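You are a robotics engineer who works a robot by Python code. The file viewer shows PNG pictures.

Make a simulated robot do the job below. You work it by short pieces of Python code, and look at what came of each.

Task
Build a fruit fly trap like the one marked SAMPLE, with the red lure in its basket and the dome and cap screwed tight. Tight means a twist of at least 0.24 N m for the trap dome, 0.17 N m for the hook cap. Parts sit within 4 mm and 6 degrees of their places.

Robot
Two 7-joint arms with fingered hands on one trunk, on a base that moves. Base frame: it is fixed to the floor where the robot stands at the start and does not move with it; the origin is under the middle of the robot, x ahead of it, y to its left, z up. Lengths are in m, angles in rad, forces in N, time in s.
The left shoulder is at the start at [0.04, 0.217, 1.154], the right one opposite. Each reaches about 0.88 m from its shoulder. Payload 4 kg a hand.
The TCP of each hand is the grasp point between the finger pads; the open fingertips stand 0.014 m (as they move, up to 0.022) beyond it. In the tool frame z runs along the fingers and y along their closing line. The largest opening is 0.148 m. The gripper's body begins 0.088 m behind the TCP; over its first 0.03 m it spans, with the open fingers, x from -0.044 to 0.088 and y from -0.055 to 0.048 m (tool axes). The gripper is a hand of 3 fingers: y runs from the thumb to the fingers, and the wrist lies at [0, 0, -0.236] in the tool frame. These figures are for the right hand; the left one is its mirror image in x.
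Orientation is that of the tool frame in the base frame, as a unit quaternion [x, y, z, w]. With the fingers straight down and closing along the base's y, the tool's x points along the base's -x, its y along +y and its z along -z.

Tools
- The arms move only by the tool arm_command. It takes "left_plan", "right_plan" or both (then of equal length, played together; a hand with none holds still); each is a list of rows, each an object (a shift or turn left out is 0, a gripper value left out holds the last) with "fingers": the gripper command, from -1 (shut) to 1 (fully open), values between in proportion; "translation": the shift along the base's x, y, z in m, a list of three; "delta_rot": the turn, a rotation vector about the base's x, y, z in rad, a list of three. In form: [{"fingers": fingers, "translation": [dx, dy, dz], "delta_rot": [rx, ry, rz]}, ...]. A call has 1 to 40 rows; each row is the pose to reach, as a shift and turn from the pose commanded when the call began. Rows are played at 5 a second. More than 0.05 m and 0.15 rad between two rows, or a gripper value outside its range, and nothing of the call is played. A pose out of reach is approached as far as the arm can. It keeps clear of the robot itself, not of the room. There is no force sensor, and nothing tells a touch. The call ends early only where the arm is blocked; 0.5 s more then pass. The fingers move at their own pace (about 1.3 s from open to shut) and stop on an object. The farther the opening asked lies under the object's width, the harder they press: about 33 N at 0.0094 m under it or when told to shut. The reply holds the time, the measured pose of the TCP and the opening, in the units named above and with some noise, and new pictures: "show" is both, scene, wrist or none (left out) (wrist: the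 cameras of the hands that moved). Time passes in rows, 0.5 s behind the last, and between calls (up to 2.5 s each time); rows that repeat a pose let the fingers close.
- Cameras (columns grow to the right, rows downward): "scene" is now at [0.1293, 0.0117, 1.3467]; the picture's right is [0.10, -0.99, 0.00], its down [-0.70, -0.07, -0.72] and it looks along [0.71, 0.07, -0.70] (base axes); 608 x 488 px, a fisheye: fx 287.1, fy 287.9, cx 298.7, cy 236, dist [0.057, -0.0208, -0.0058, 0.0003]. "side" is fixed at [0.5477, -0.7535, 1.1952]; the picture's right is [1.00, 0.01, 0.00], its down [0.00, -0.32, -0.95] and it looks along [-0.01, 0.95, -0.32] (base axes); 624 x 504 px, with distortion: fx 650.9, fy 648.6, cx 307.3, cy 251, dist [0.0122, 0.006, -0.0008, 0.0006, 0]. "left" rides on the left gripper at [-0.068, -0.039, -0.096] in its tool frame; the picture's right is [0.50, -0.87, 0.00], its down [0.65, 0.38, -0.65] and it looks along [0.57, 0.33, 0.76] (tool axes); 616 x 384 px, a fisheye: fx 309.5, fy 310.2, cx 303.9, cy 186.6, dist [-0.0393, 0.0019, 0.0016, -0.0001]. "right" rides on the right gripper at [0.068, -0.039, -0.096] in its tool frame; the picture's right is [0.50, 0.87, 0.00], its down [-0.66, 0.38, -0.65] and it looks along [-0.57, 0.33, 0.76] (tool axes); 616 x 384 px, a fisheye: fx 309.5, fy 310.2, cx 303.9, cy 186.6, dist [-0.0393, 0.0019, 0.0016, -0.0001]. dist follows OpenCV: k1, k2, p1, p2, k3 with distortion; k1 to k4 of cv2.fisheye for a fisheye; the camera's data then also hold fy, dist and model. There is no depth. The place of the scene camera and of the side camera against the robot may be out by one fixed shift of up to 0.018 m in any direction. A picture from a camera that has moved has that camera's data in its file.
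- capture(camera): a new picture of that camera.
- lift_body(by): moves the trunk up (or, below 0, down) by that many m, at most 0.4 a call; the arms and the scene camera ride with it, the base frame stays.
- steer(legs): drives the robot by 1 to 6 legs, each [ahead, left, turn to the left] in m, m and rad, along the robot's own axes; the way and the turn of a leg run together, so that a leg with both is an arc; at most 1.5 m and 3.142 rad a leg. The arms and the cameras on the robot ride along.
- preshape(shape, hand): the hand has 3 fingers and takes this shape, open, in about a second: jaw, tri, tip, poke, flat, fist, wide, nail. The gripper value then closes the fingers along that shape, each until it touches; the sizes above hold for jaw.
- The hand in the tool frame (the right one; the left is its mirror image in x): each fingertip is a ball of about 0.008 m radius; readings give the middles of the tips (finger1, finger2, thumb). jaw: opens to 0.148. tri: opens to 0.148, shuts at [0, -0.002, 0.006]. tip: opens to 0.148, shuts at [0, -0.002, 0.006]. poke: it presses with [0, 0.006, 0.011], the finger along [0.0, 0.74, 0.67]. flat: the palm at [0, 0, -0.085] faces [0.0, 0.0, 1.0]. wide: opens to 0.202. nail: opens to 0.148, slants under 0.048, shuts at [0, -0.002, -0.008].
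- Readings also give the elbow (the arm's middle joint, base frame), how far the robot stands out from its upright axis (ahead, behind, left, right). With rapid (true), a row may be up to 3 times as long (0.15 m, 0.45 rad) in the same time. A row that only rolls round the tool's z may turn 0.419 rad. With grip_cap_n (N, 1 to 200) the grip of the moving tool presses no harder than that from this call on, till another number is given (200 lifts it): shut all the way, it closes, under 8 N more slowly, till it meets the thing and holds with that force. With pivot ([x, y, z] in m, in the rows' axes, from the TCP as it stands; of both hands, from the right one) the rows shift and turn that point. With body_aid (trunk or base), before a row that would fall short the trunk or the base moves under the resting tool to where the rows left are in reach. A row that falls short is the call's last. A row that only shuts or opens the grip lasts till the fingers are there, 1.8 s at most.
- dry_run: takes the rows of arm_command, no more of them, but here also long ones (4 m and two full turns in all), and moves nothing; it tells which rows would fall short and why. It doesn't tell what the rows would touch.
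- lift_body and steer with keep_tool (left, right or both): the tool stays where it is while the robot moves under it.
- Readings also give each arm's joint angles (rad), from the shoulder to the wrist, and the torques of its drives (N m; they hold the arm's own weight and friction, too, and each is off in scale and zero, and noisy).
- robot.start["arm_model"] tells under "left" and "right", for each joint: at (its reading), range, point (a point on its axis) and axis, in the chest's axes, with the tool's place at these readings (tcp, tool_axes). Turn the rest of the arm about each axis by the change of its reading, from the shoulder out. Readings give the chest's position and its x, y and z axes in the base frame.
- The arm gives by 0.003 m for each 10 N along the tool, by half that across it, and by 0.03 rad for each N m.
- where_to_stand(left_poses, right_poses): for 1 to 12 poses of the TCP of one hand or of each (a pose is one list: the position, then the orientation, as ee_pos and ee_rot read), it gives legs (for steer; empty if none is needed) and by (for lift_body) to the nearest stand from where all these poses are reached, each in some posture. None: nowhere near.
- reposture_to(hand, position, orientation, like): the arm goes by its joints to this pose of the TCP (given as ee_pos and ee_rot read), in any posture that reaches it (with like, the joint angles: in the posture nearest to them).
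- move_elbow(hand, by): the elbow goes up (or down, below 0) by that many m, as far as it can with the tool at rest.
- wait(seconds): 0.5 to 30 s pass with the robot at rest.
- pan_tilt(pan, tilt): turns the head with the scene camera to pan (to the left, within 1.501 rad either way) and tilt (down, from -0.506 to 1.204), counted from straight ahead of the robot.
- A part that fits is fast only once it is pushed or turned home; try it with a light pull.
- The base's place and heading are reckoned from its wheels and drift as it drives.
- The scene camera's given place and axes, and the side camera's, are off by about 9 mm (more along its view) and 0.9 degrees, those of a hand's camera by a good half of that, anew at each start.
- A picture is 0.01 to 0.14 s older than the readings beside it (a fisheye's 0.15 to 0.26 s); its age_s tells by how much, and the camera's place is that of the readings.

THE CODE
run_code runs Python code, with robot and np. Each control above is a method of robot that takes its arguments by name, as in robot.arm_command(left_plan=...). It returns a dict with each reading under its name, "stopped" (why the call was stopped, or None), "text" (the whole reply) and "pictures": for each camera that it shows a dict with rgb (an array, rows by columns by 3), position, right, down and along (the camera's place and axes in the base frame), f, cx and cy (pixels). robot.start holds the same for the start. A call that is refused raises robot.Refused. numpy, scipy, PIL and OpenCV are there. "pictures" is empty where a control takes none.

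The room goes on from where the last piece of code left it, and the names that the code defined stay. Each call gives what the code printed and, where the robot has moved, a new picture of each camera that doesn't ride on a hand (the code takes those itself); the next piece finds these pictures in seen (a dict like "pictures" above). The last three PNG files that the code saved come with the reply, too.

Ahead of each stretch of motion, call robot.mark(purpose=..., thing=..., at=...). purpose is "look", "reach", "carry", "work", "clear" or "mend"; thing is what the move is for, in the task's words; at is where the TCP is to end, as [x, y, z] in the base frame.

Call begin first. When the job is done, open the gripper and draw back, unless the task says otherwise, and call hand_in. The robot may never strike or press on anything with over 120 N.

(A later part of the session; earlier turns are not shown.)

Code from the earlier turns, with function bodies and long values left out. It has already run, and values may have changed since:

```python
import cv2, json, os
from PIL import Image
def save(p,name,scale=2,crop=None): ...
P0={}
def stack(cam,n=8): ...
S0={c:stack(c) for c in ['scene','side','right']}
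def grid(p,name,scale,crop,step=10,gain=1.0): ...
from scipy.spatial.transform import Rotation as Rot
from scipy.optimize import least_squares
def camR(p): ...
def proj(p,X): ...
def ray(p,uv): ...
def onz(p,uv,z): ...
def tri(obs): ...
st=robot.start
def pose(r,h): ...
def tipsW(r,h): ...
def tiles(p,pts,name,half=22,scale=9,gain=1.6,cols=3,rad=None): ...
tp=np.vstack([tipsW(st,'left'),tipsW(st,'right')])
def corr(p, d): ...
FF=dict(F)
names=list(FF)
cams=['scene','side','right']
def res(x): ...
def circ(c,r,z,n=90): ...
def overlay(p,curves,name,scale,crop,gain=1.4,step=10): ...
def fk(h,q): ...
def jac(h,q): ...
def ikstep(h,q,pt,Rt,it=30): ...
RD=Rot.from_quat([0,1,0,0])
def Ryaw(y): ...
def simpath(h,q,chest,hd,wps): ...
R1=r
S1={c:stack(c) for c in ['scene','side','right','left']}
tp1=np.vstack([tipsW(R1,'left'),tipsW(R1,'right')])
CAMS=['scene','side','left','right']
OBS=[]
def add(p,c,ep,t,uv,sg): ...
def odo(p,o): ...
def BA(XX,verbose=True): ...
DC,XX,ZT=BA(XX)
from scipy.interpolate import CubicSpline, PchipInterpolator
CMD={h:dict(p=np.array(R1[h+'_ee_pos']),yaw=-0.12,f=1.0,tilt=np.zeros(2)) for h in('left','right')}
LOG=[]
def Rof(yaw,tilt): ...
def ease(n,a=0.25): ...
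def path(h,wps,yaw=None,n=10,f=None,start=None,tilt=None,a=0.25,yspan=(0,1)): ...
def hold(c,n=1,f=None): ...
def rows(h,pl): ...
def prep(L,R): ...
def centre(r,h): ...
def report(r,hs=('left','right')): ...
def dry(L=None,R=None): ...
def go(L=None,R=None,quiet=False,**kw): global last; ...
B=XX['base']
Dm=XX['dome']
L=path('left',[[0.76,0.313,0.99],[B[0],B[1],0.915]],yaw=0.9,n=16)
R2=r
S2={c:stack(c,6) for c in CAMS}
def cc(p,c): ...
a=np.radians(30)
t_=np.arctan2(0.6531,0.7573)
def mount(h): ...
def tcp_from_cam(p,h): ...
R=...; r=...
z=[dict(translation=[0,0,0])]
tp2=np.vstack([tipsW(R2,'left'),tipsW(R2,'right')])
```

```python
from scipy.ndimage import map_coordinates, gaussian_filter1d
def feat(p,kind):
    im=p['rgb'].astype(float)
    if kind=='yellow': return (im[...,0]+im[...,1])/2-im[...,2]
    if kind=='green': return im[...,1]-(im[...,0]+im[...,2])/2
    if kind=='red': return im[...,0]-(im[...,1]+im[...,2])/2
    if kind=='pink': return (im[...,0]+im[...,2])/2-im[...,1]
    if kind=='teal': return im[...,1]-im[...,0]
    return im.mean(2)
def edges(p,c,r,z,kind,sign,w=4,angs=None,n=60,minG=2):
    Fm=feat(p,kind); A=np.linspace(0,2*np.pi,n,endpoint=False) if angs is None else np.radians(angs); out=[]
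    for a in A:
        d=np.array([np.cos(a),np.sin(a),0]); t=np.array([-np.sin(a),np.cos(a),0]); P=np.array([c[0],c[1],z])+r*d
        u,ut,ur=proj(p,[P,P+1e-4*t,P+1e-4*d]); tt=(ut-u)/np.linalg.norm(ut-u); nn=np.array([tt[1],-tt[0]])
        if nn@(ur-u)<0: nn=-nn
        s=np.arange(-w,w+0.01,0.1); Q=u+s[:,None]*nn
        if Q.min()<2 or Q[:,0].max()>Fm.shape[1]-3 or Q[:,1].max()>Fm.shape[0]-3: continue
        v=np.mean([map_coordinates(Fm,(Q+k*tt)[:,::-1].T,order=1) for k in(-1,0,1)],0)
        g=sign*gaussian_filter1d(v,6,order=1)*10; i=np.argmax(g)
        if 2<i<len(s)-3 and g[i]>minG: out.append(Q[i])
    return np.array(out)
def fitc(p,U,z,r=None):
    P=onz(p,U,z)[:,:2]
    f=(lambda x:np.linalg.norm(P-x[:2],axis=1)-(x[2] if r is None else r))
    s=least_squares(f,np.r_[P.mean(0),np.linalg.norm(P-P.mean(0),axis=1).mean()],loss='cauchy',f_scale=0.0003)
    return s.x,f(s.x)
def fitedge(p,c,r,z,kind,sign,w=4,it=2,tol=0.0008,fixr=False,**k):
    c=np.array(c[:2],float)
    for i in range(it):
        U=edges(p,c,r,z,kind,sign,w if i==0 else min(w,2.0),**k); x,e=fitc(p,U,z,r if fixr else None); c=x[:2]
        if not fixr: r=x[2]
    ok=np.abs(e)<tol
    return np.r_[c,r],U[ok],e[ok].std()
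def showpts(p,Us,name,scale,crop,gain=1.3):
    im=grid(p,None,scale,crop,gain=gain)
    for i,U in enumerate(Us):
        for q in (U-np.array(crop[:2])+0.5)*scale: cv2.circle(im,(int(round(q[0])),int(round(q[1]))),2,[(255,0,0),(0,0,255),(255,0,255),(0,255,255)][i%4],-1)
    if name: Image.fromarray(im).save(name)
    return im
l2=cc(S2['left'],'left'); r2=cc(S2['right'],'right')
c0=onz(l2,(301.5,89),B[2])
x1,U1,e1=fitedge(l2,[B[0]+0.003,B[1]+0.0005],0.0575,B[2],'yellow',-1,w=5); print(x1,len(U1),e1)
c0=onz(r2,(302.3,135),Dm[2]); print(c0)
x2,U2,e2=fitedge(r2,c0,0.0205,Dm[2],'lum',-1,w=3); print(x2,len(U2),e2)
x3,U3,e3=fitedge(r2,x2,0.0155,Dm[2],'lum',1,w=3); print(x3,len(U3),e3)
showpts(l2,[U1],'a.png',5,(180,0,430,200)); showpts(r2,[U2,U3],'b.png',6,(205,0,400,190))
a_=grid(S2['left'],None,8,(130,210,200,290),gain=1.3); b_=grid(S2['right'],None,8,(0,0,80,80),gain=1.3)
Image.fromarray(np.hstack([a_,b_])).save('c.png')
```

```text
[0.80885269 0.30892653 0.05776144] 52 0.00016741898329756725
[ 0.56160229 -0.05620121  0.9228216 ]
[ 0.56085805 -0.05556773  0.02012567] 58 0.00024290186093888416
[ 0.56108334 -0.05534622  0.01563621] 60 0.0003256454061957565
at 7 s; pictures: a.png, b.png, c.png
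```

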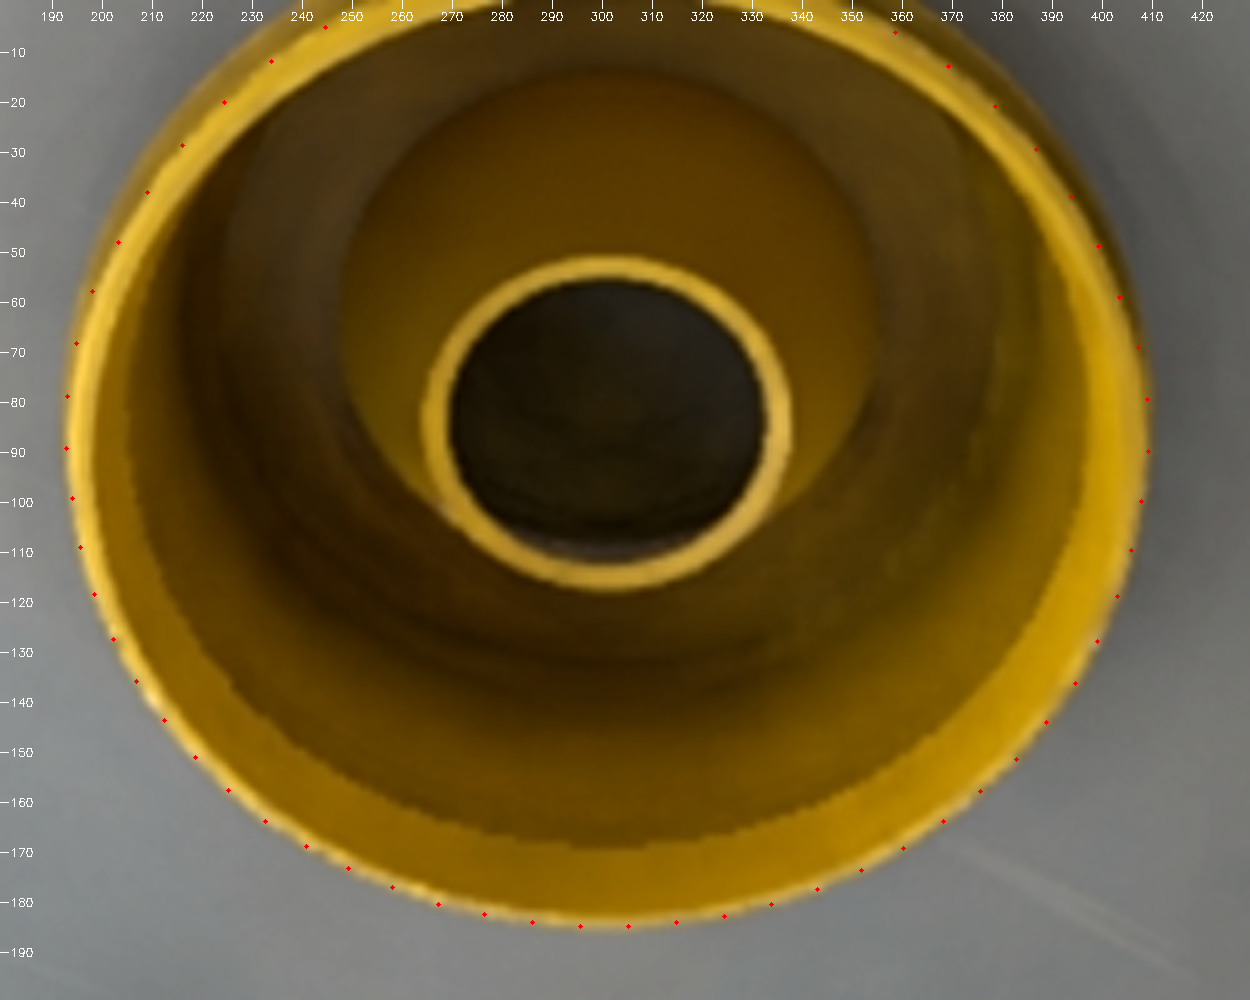

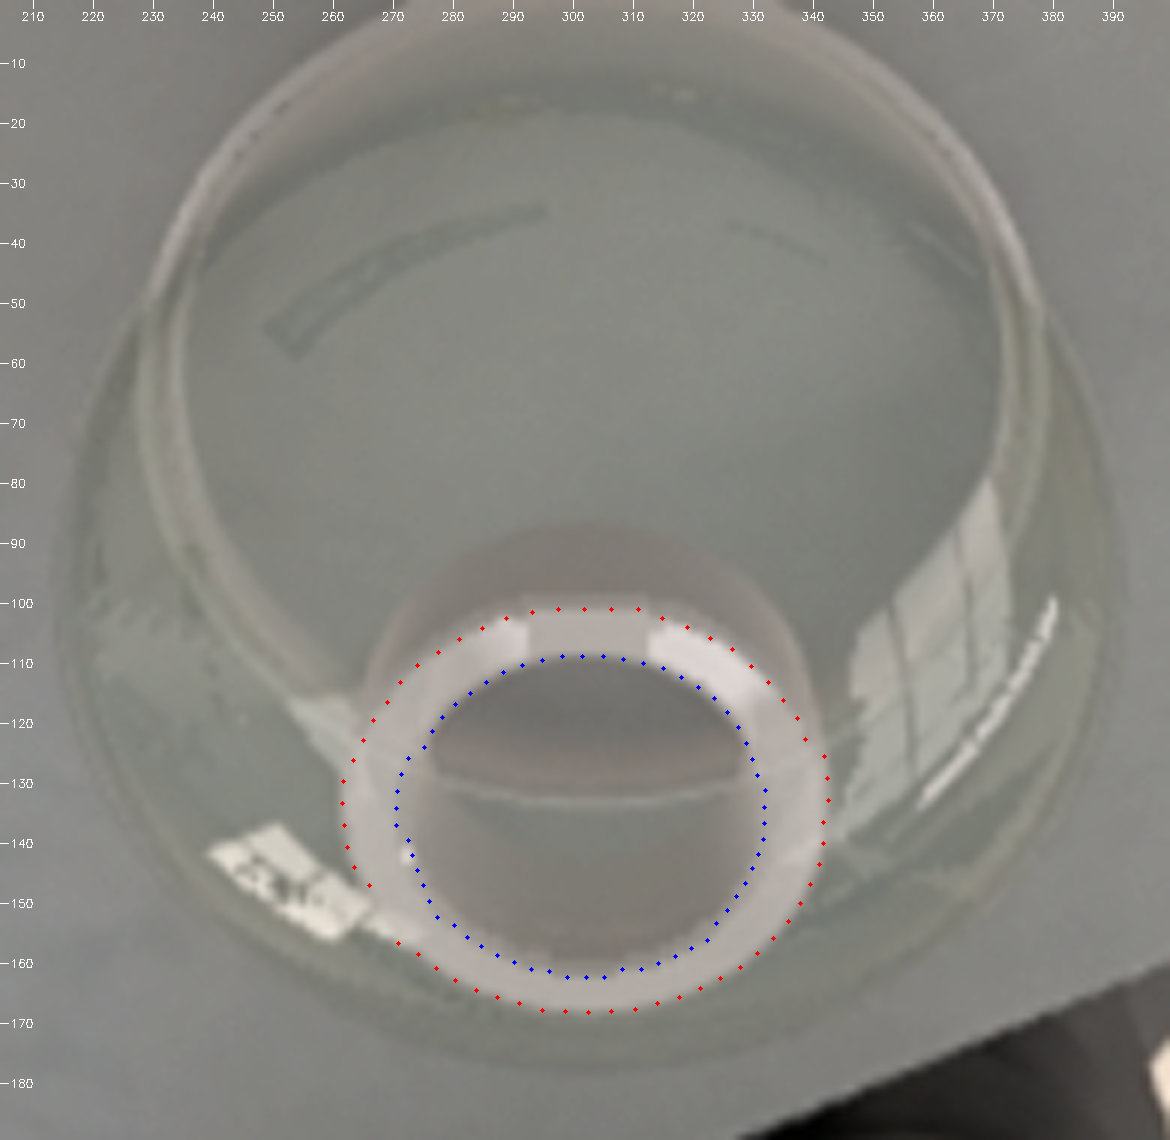

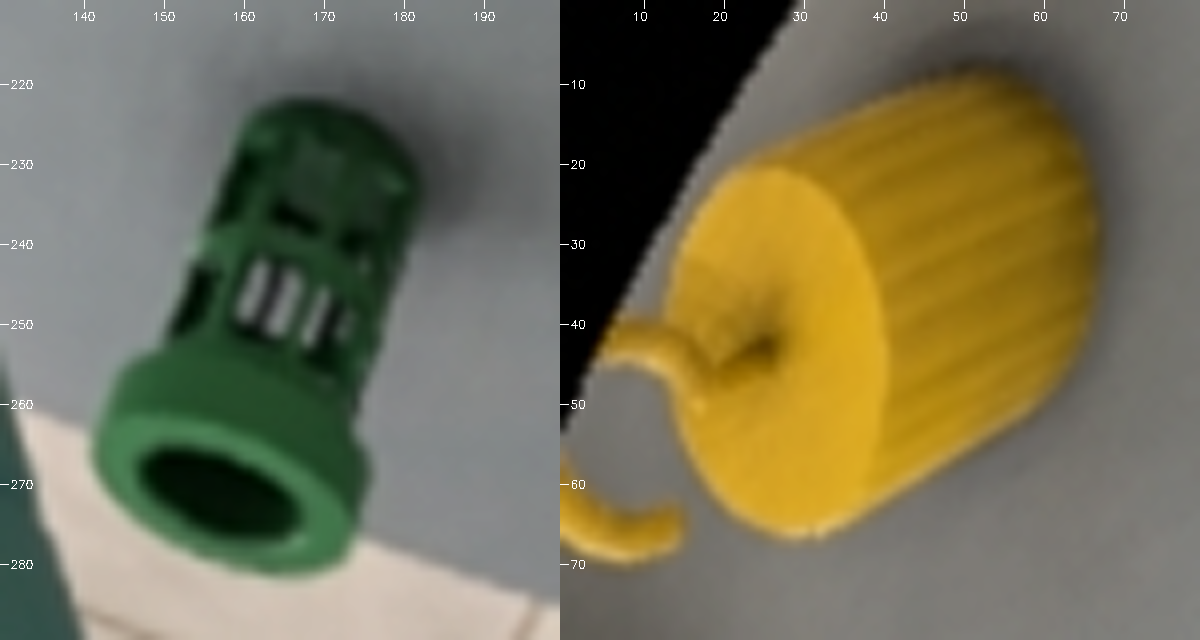

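```python
def nomtips(h,rho=0.0821,z=0.0058):
    s_=1 if h=='right' else -1
    return np.array([[s_*rho*0.866,rho/2,z],[-s_*rho*0.866,rho/2,z],[0,-rho,z]])
def tipsC(S):
    out=[]
    for h in('left','right'):
        p,R=tcp_from_cam(S[h],h); out.append(p+R.apply(nomtips(h)))
    return np.vstack(out)
T0=tipsC(dict(S0,left=P0['left']));T1=tipsC(S1);T2=tipsC(S2)
# replace noisy tip places
for i,ob in enumerate(OBS):
    if not isinstance(ob[3],str):
        src,dst=(tp,T0) if ob[2]==0 else (tp1,T1)
        j=np.argmin(np.linalg.norm(src-ob[3],axis=1)); OBS[i]=ob[:3]+(dst[j],)+ob[4:]
for j,u in enumerate([(465.7,214.2),(425,231.3),(518,235.3),(323.3,300.5),(272.5,259),(393.6,263.2)]): add(S2['side'],'side',1,T2[j],u,0.8)
for j,u in enumerate([(196.2,222.3),(233.3,247),(249.7,207.7),(441.2,292.4),(380.5,326.7),(373.3,260.6)]): add(S2['scene'],'scene',1,T2[j],u,0.7)
add(S2['left'],'left',1,'base',proj(l2,[x1[0],x1[1],B[2]])[0],0.6)
add(S2['right'],'right',1,'dome',proj(r2,[x2[0],x2[1],Dm[2]])[0],0.6)
add(S2['left'],'left',1,'basket',(157.3,271.3),0.6); add(S2['left'],'left',1,'basket_b',(170,229.5),1.5)
add(S2['right'],'right',1,'cap',(26.8,43.3),0.6)
DC,XX,ZT=BA(XX)
for h,k in(('left','base'),('right','dome')): print(h,XX[k]-tcp_from_cam(S2[h],h)[0])
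```

```text
cost 62.4050959692363 199 odo [-0.001   0.0019  0.0008] table 0.8003 0.0012
scene [ 0.0118 -0.0128 -0.0289  0.0049 -0.0098  0.0034]
side [-0.0021 -0.015   0.0066  0.0094  0.0002  0.0022]
left [-0.0001  0.0011  0.004  -0.0011  0.0004  0.006 ]
right [ 0.0018 -0.0046 -0.0033  0.0088 -0.0074  0.0122]
basket [0.5897 0.3816 0.8578] [0.0007 0.0008 0.0008]
base [0.8069 0.3085 0.8625] [0.0006 0.0006 0.0008]
cap [0.7774 0.1113 0.842 ] [0.0008 0.0008 0.001 ]
dome [ 0.5627 -0.0542  0.9221] [0.0005 0.0004 0.0008]
red [ 0.6982 -0.255   0.8687] [0.0008 0.001  0.001 ]
corner [0.5019 0.5212 0.8003] [0.0011 0.0017 0.0014]
basket_b [0.5897 0.3818 0.8009] [0.0009 0.0009 0.0013]
cap_b [0.7774 0.1113 0.8004] [0.0009 0.0009 0.0014]
dome_b [ 0.5626 -0.0544  0.7997] [0.0007 0.0007 0.0014]
white [ 0.6919 -0.305   0.8684] [0.001  0.0012 0.0012]
big side 1 [0.64805673 0.36840872 1.13162072] [-1.8  0. ]
big right 1 [0.46686093 0.1003434  1.064341  ] [-0.8  5.5]
big right 1 [ 0.52261449 -0.03047118  1.06448035] [6.8 4.6]
big scene 0 red [-0.1 -1.3]
big scene 0 corner [-0.6 -3.1]
big right 1 dome [-0.2 -1.8]
big side 1 [0.72572583 0.27558464 0.91305276] [ 2.  -0.3]
left [ 0.00477106  0.00279018 -0.05611721]
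right [ 0.00215655 -0.00133227 -0.04085517]
at 7 s; pictures: none, as the robot has not moved
```

```python
def actual(h):
    p,R=tcp_from_cam(robot.capture(camera=h)['pictures'][h],h)
    zz=R.apply([0,0,-1]); xx=R.apply([-1,0,0])
    tilt=np.array([-zz[1],zz[0]]); yaw=np.arctan2(xx[1],xx[0]); yaw+=2*np.pi*round((CMD[h]['yaw']-yaw)/(2*np.pi))
    return p,tilt,yaw
def report(r,hs=('left','right')):
    print('t',r['time'],'stopped',r['stopped'])
    for h in hs:
        p,tilt,yaw=actual(h); c=CMD[h]; ce,rho=centre(r,h)
        print(h,'pos',p.round(4),'err mm',((p-c['p'])*1000).round(1),'yaw',round(c['yaw'],3),'yawerr',round(yaw-c['yaw'],4),'tilt',tilt.round(4),'w',r[h+'_gripper_width'],'tipc',(ce*1000).round(1),'rho',round(rho*1000,1))
        print('    q',r[h+'_joint angles'],'tq',r[h+'_joint torques'])
CMD['left']['p']=np.array([0.801,0.3057,0.917]); CMD['right']['p']=np.array([0.561,-0.0533,0.9626])
report(last)
def F_(w): return w/0.074-1
B=XX['base'];Dm=XX['dome']
L=path('left',[[0.8062,0.3082,0.885],[0.8070,0.3085,0.8485]],yaw=1.2,n=6); L+=hold(L[-1],1,F_(0.114))+hold(L[-1],1,F_(0.114))
R=path('right',[[0.5622,-0.0548,0.92],[0.5622,-0.055,0.884]],yaw=2.55,n=6); R+=hold(R[-1],2,F_(0.102))
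robot.mark(purpose="reach",thing="trap base (left hand) and trap dome (right hand)",at=[0.807,0.3085,0.8485])
r=go(L,R); R3=r
print(r['left_fingertips'],r['right_fingertips'])
S3={c:stack(c,6) for c in CAMS}
save(S3['left'],'a.png',2);save(S3['right'],'b.png',2);grid(S3['side'],'c.png',4.5,(250,170,540,435),gain=1.3)
```

```text
t 6.6 stopped None
left pos [0.8021 0.3057 0.9186] err mm [1.1 0.  1.6] yaw 0.9 yawerr -0.001 tilt [-0.0073  0.0001] w 0.148 tipc [ 0.4 -0.5  5.8] rho 82.1
    q [1.616, 0.532, -1.658, 1.162, -2.089, 1.838, -0.503] tq [15.01, -0.38, 5.69, -0.17, 0.02, 0.03, -0.09]
right pos [ 0.5605 -0.0529  0.963 ] err mm [-0.5  0.4  0.4] yaw 2.0 yawerr -0.0027 tilt [ 0.0006 -0.0012] w 0.1479 tipc [ 0.2 -0.1  5.6] rho 82.0
    q [1.778, 0.663, -1.682, 2.075, -1.997, 1.82, 0.279] tq [16.69, -0.11, 6.83, -0.07, -0.01, 0.01, -0.04]
t 10.1 stopped None
left pos [0.8072 0.3089 0.8495] err mm [0.2 0.4 1. ] yaw 1.2 yawerr -0.0023 tilt [-0.0069  0.0001] w 0.1187 tipc [-1.1 -2.6  7.4] rho 65.7
    q [1.478, 0.511, -1.618, 1.094, -2.133, 1.737, -0.195] tq [14.67, -0.05, 5.3, 0.21, -0.05, -0.15, -0.05]
right pos [ 0.5614 -0.0548  0.8852] err mm [-0.8  0.2  1.2] yaw 2.55 yawerr -0.0017 tilt [ 0.0006 -0.0008] w 0.1064 tipc [ 0.2 -2.7  6.1] rho 62.1
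    q [1.672, 0.653, -1.815, 2.077, -2.087, 1.639, -0.173] tq [14.2, -0.76, 6.29, -0.01, -0.07, -0.21, -0.06]
[[-0.0573, 0.0314, 0.0077], [0.0554, 0.0308, 0.0071], [0.0003, -0.0683, 0.0074]] [[0.0532, 0.0296, 0.0061], [-0.0533, 0.0287, 0.0056], [0.0003, -0.0648, 0.0067]]
at 10 s; pictures: scene, side, a.png, b.png, c.png
```

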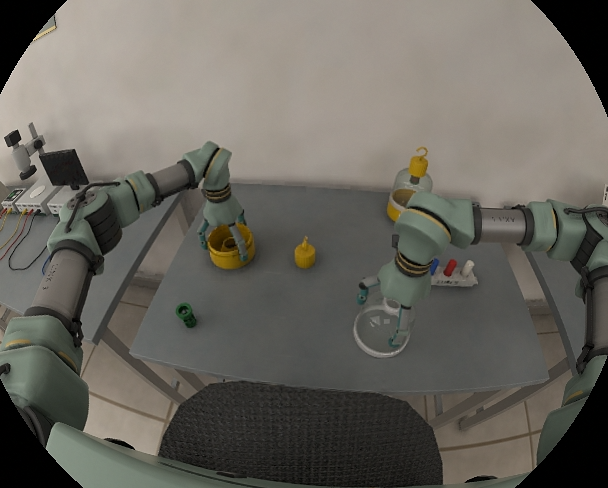

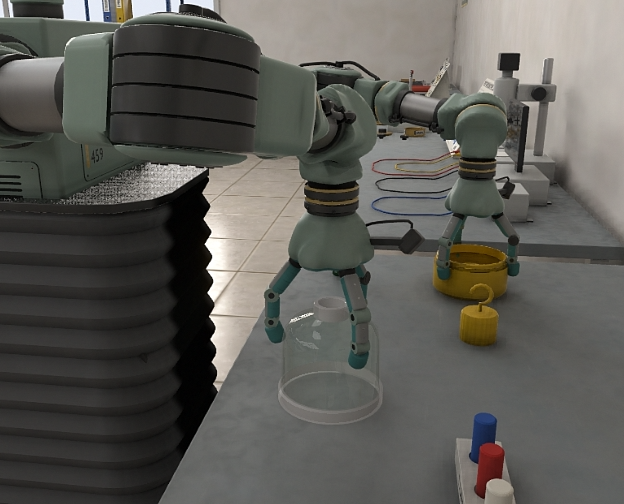

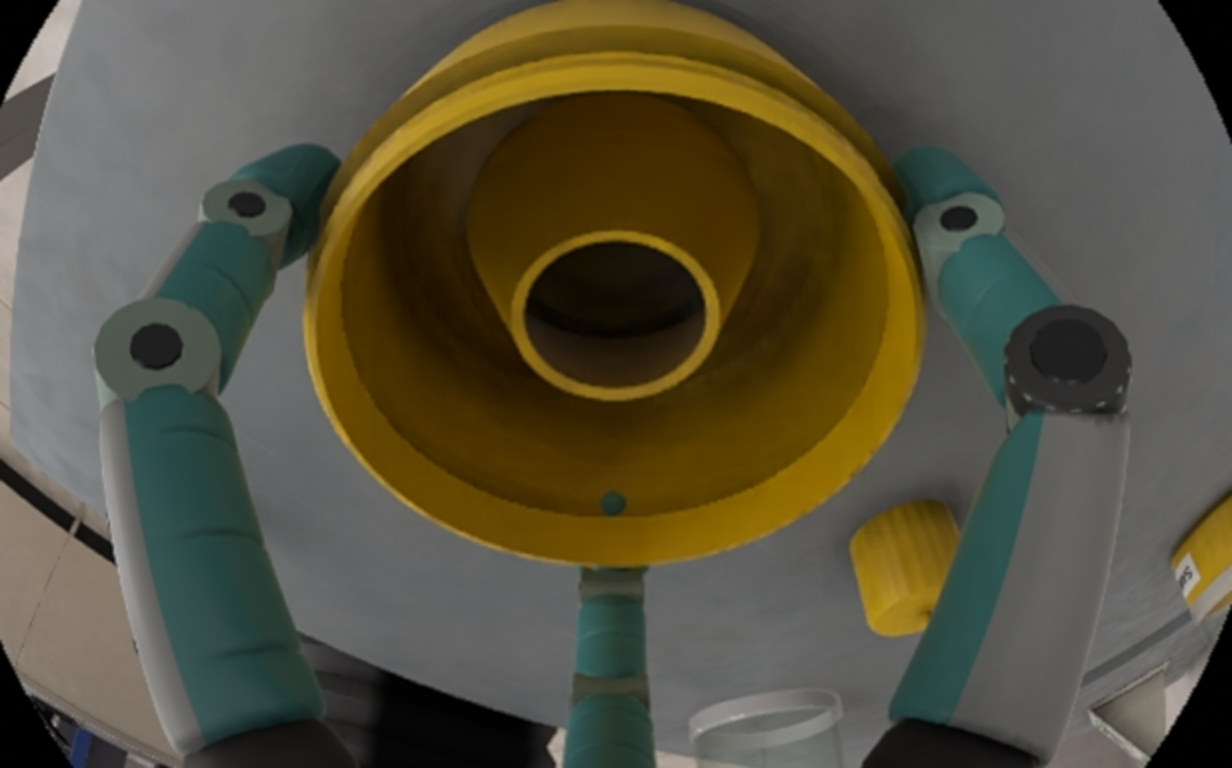

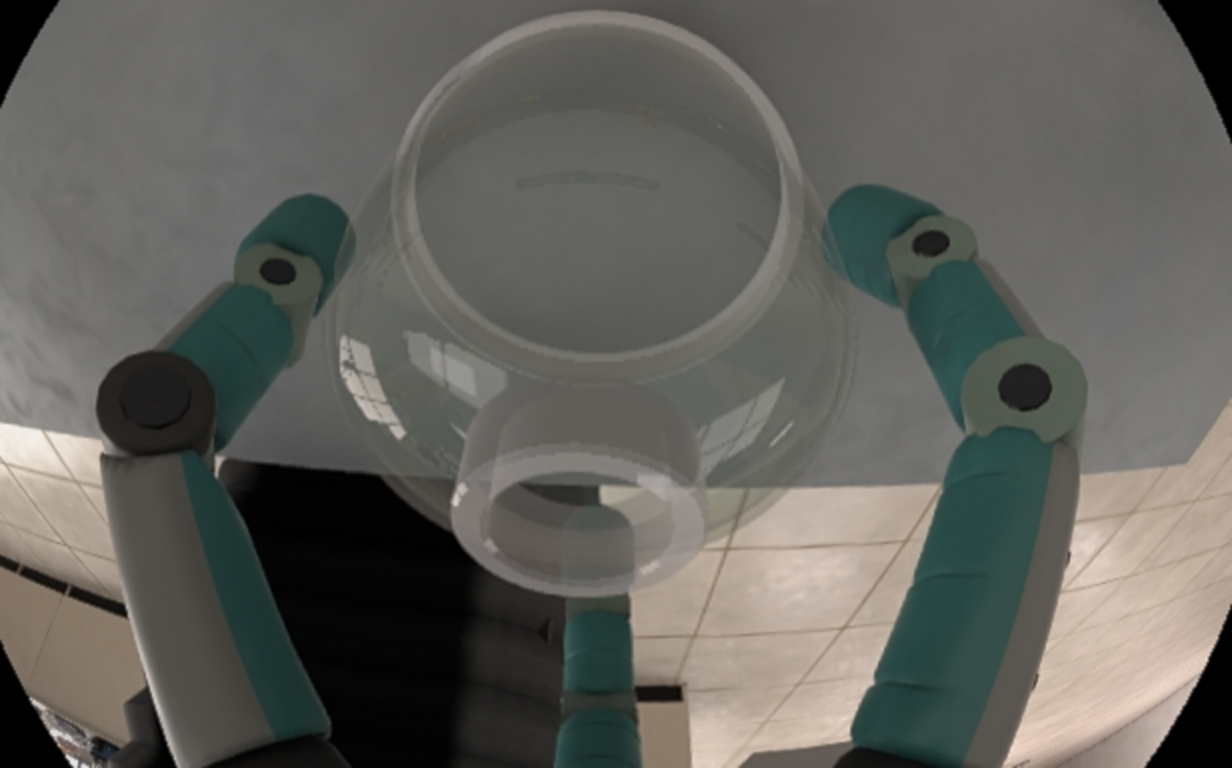

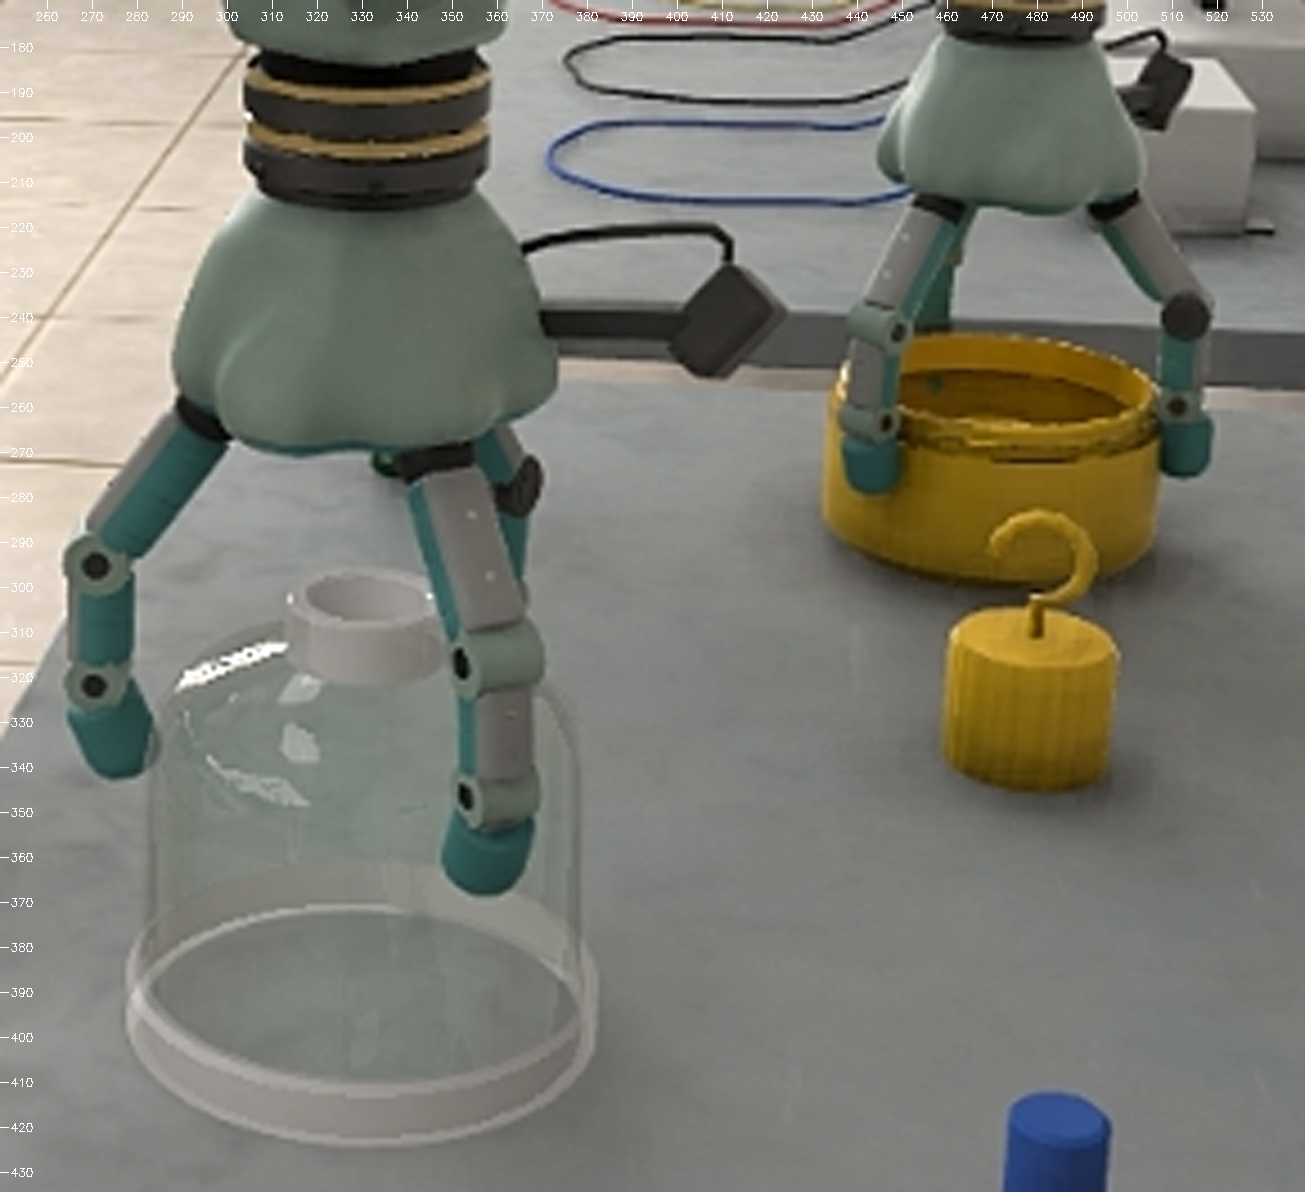

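```python
W=np.array([0.61,0.17])
L=path('left',[[0.803,0.306,0.864],[0.76,0.277,0.880],[0.66,0.205,0.880],[W[0]+0.003,W[1]+0.002,0.864],[W[0],W[1],0.8478]],yaw=2.0,n=15,a=0.3,yspan=(0.1,0.85))
R=path('right',[[0.5622,-0.055,0.92],[0.566,-0.052,0.972]],yaw=4.3,n=15,yspan=(0.08,1))
dry(L,R)
robot.mark(purpose="carry",thing="trap base to the middle of the table; trap dome lifted",at=[W[0],W[1],0.8478])
r=go(L,R); R4=r
print(r['left_fingertips'],r['right_fingertips'])
S4={c:stack(c,6) for c in CAMS}
save(S4['left'],'a.png',2);save(S4['right'],'b.png',2);grid(S4['side'],'c.png',5,(250,130,450,380),gain=1.3)
```

```text
every row is in reach
left fingertips at the last pose, as now bent (base frame): [[0.557, 0.209, 0.841], [0.605, 0.106, 0.841], [0.673, 0.199, 0.841]]
right fingertips at the last pose, as now bent (base frame): [[0.614, -0.015, 0.967], [0.571, -0.112, 0.966], [0.507, -0.026, 0.966]]
t 13.6 stopped None
left pos [0.6089 0.1686 0.8501] err mm [-1.1 -1.4  2.3] yaw 2.0 yawerr 0.0003 tilt [-0.0082 -0.001 ] w 0.119 tipc [-1.6 -3.9  6.5] rho 66.2
    q [1.318, 0.454, -1.456, 1.909, -2.457, 2.011, 1.316] tq [12.24, 0.41, 5.6, 2.42, -0.03, -0.19, 0.04]
right pos [ 0.565  -0.0528  0.9723] err mm [-1.  -0.8  0.3] yaw 4.3 yawerr 0.0022 tilt [0.001  0.0036] w 0.1063 tipc [ 0.2 -2.7  6.1] rho 62.1
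    q [1.967, 0.621, -1.906, 2.047, -1.801, 1.602, -1.984] tq [16.14, -1.97, 6.39, -1.57, 0.06, 0.0, -0.16]
[[-0.0576, 0.0313, 0.0066], [0.055, 0.0304, 0.0062], [-0.0003, -0.0701, 0.0067]] [[0.0532, 0.0296, 0.0061], [-0.0533, 0.0287, 0.0056], [0.0003, -0.0648, 0.0067]]
at 14 s; pictures: scene, side, a.png, b.png, c.png
```

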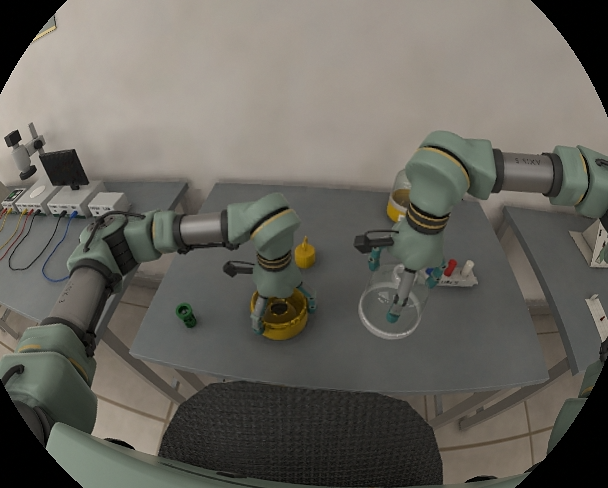

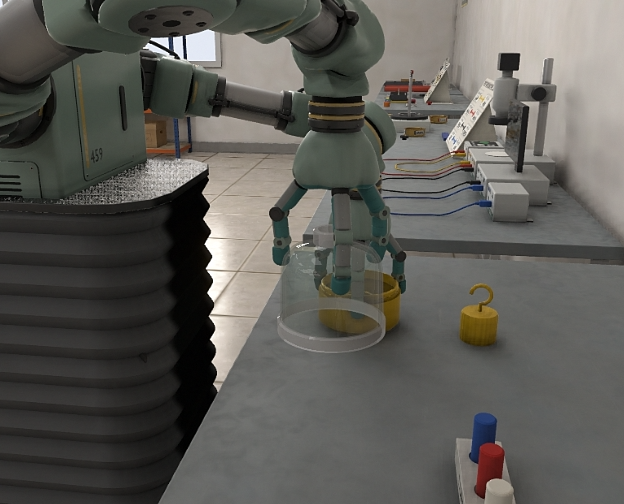

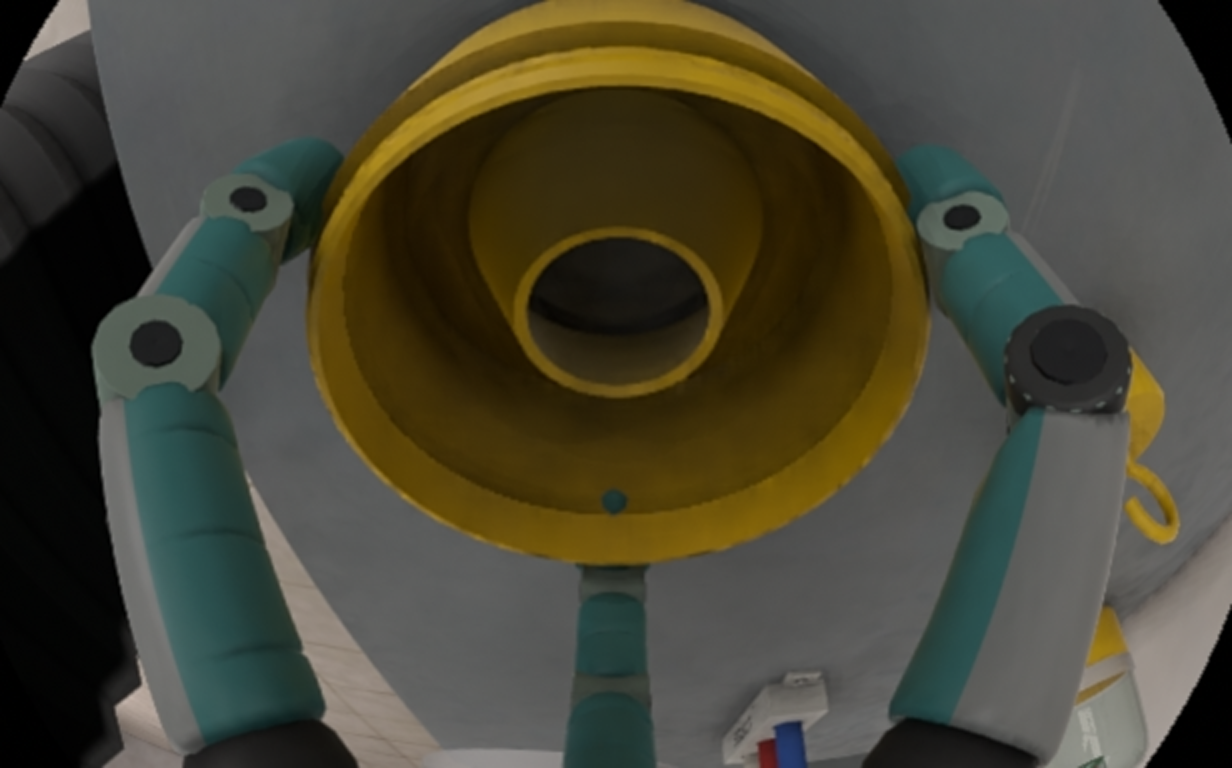

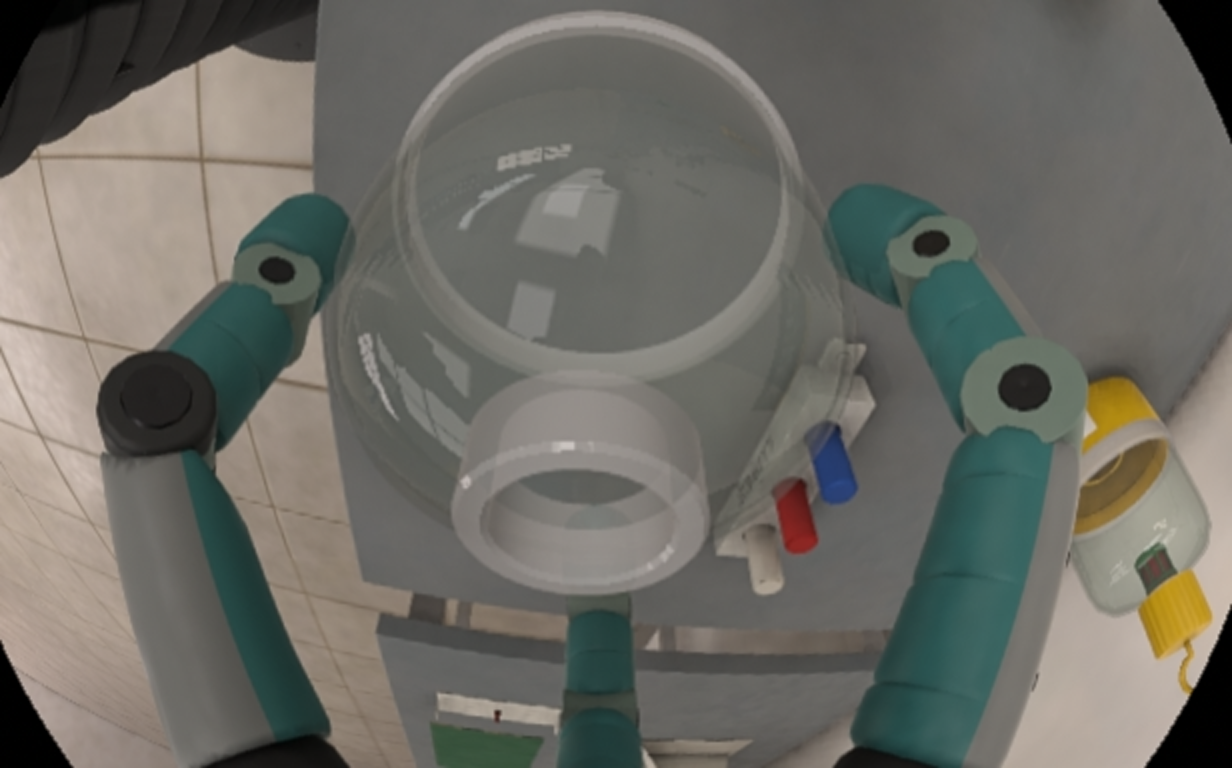

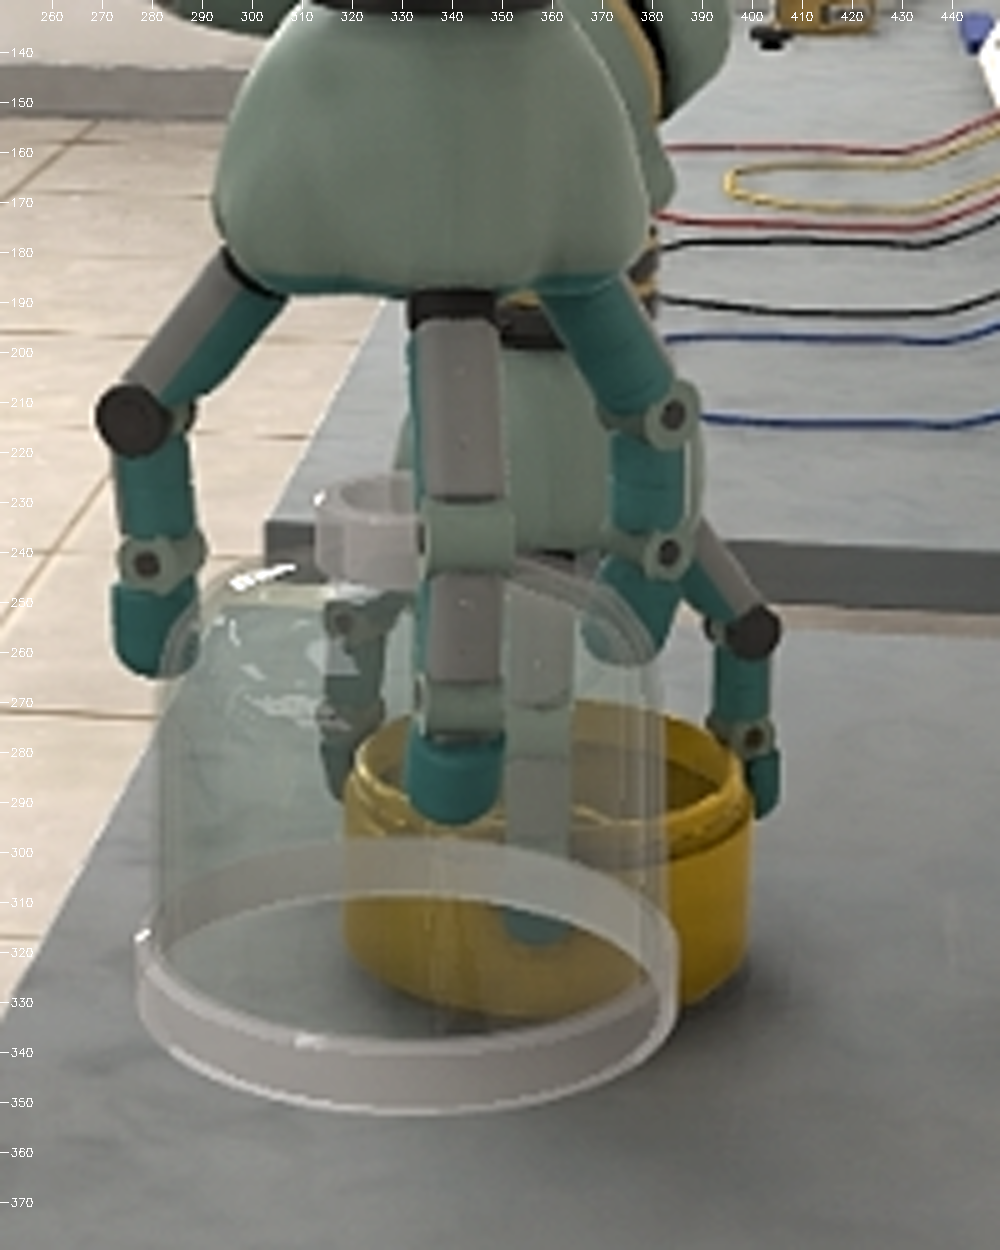

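```python
def seg(h,prev,*a,**k): return path(h,*a,start=prev[-1],**k)
K=XX['basket']
L=hold(CMD['left'],1,1.0)
L+=seg('left',L,[[W[0]+0.001,W[1]+0.002,0.888],[0.607,0.205,0.912],[0.595,0.33,0.916],[K[0],K[1],0.90]],yaw=2.5,n=15,yspan=(0.2,1))
for i in range(8,16): L[i]['f']=F_(0.066)
R=hold(CMD['right'],4)
R+=seg('right',R,[[0.59,0.06,0.975],[0.611,0.16,0.968],[0.6148,0.1733,0.958]],yaw=5.28,n=14,tilt=(-0.001,-0.002))
dry(L,R)
robot.mark(purpose="carry",thing="trap dome onto the base; left hand to the basket",at=[0.6148,0.1733,0.958])
r=go(L,R); R5=r
print(r['left_fingertips'],r['right_fingertips'])
S5={c:stack(c,8) for c in CAMS}
save(S5['left'],'a.png',2);grid(S5['right'],'b.png',4.5,(150,0,450,310),gain=1.4);grid(S5['side'],'c.png',8,(295,195,425,345),gain=1.3)
```

```text
every row is in reach
left fingertips at the last pose, as now bent (base frame): [[0.525, 0.391, 0.893], [0.616, 0.324, 0.893], [0.632, 0.437, 0.893]]
right fingertips at the last pose, as now bent (base frame): [[0.611, 0.234, 0.953], [0.668, 0.144, 0.953], [0.561, 0.139, 0.952]]
t 19.4 stopped None
left pos [0.5895 0.3811 0.9004] err mm [-0.2 -0.5  0.4] yaw 2.5 yawerr -0.0042 tilt [-0.0039  0.0004] w 0.0663 tipc [0.2 0.1 6. ] rho 41.1
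    q [1.321, 1.045, -1.307, 2.175, -2.347, 2.065, 1.459] tq [9.44, 2.3, 5.91, 1.06, -0.04, -0.03, 0.01]
right pos [0.615  0.1732 0.9592] err mm [ 0.2 -0.1  1.2] yaw 5.28 yawerr -0.0015 tilt [ 0.0011 -0.0008] w 0.1063 tipc [ 1.1 -3.2  6.1] rho 61.6
    q [1.885, -0.002, -1.848, 1.562, -1.705, 1.557, -2.812] tq [18.41, 2.62, 6.38, -2.31, -0.01, -0.07, -0.08]
[[-0.0354, 0.0207, 0.0058], [0.0351, 0.0219, 0.0064], [-0.0004, -0.041, 0.0059]] [[0.0532, 0.0296, 0.0061], [-0.0511, 0.0294, 0.0054], [0.0003, -0.0648, 0.0067]]
at 19 s; pictures: scene, side, a.png, b.png, c.png
```

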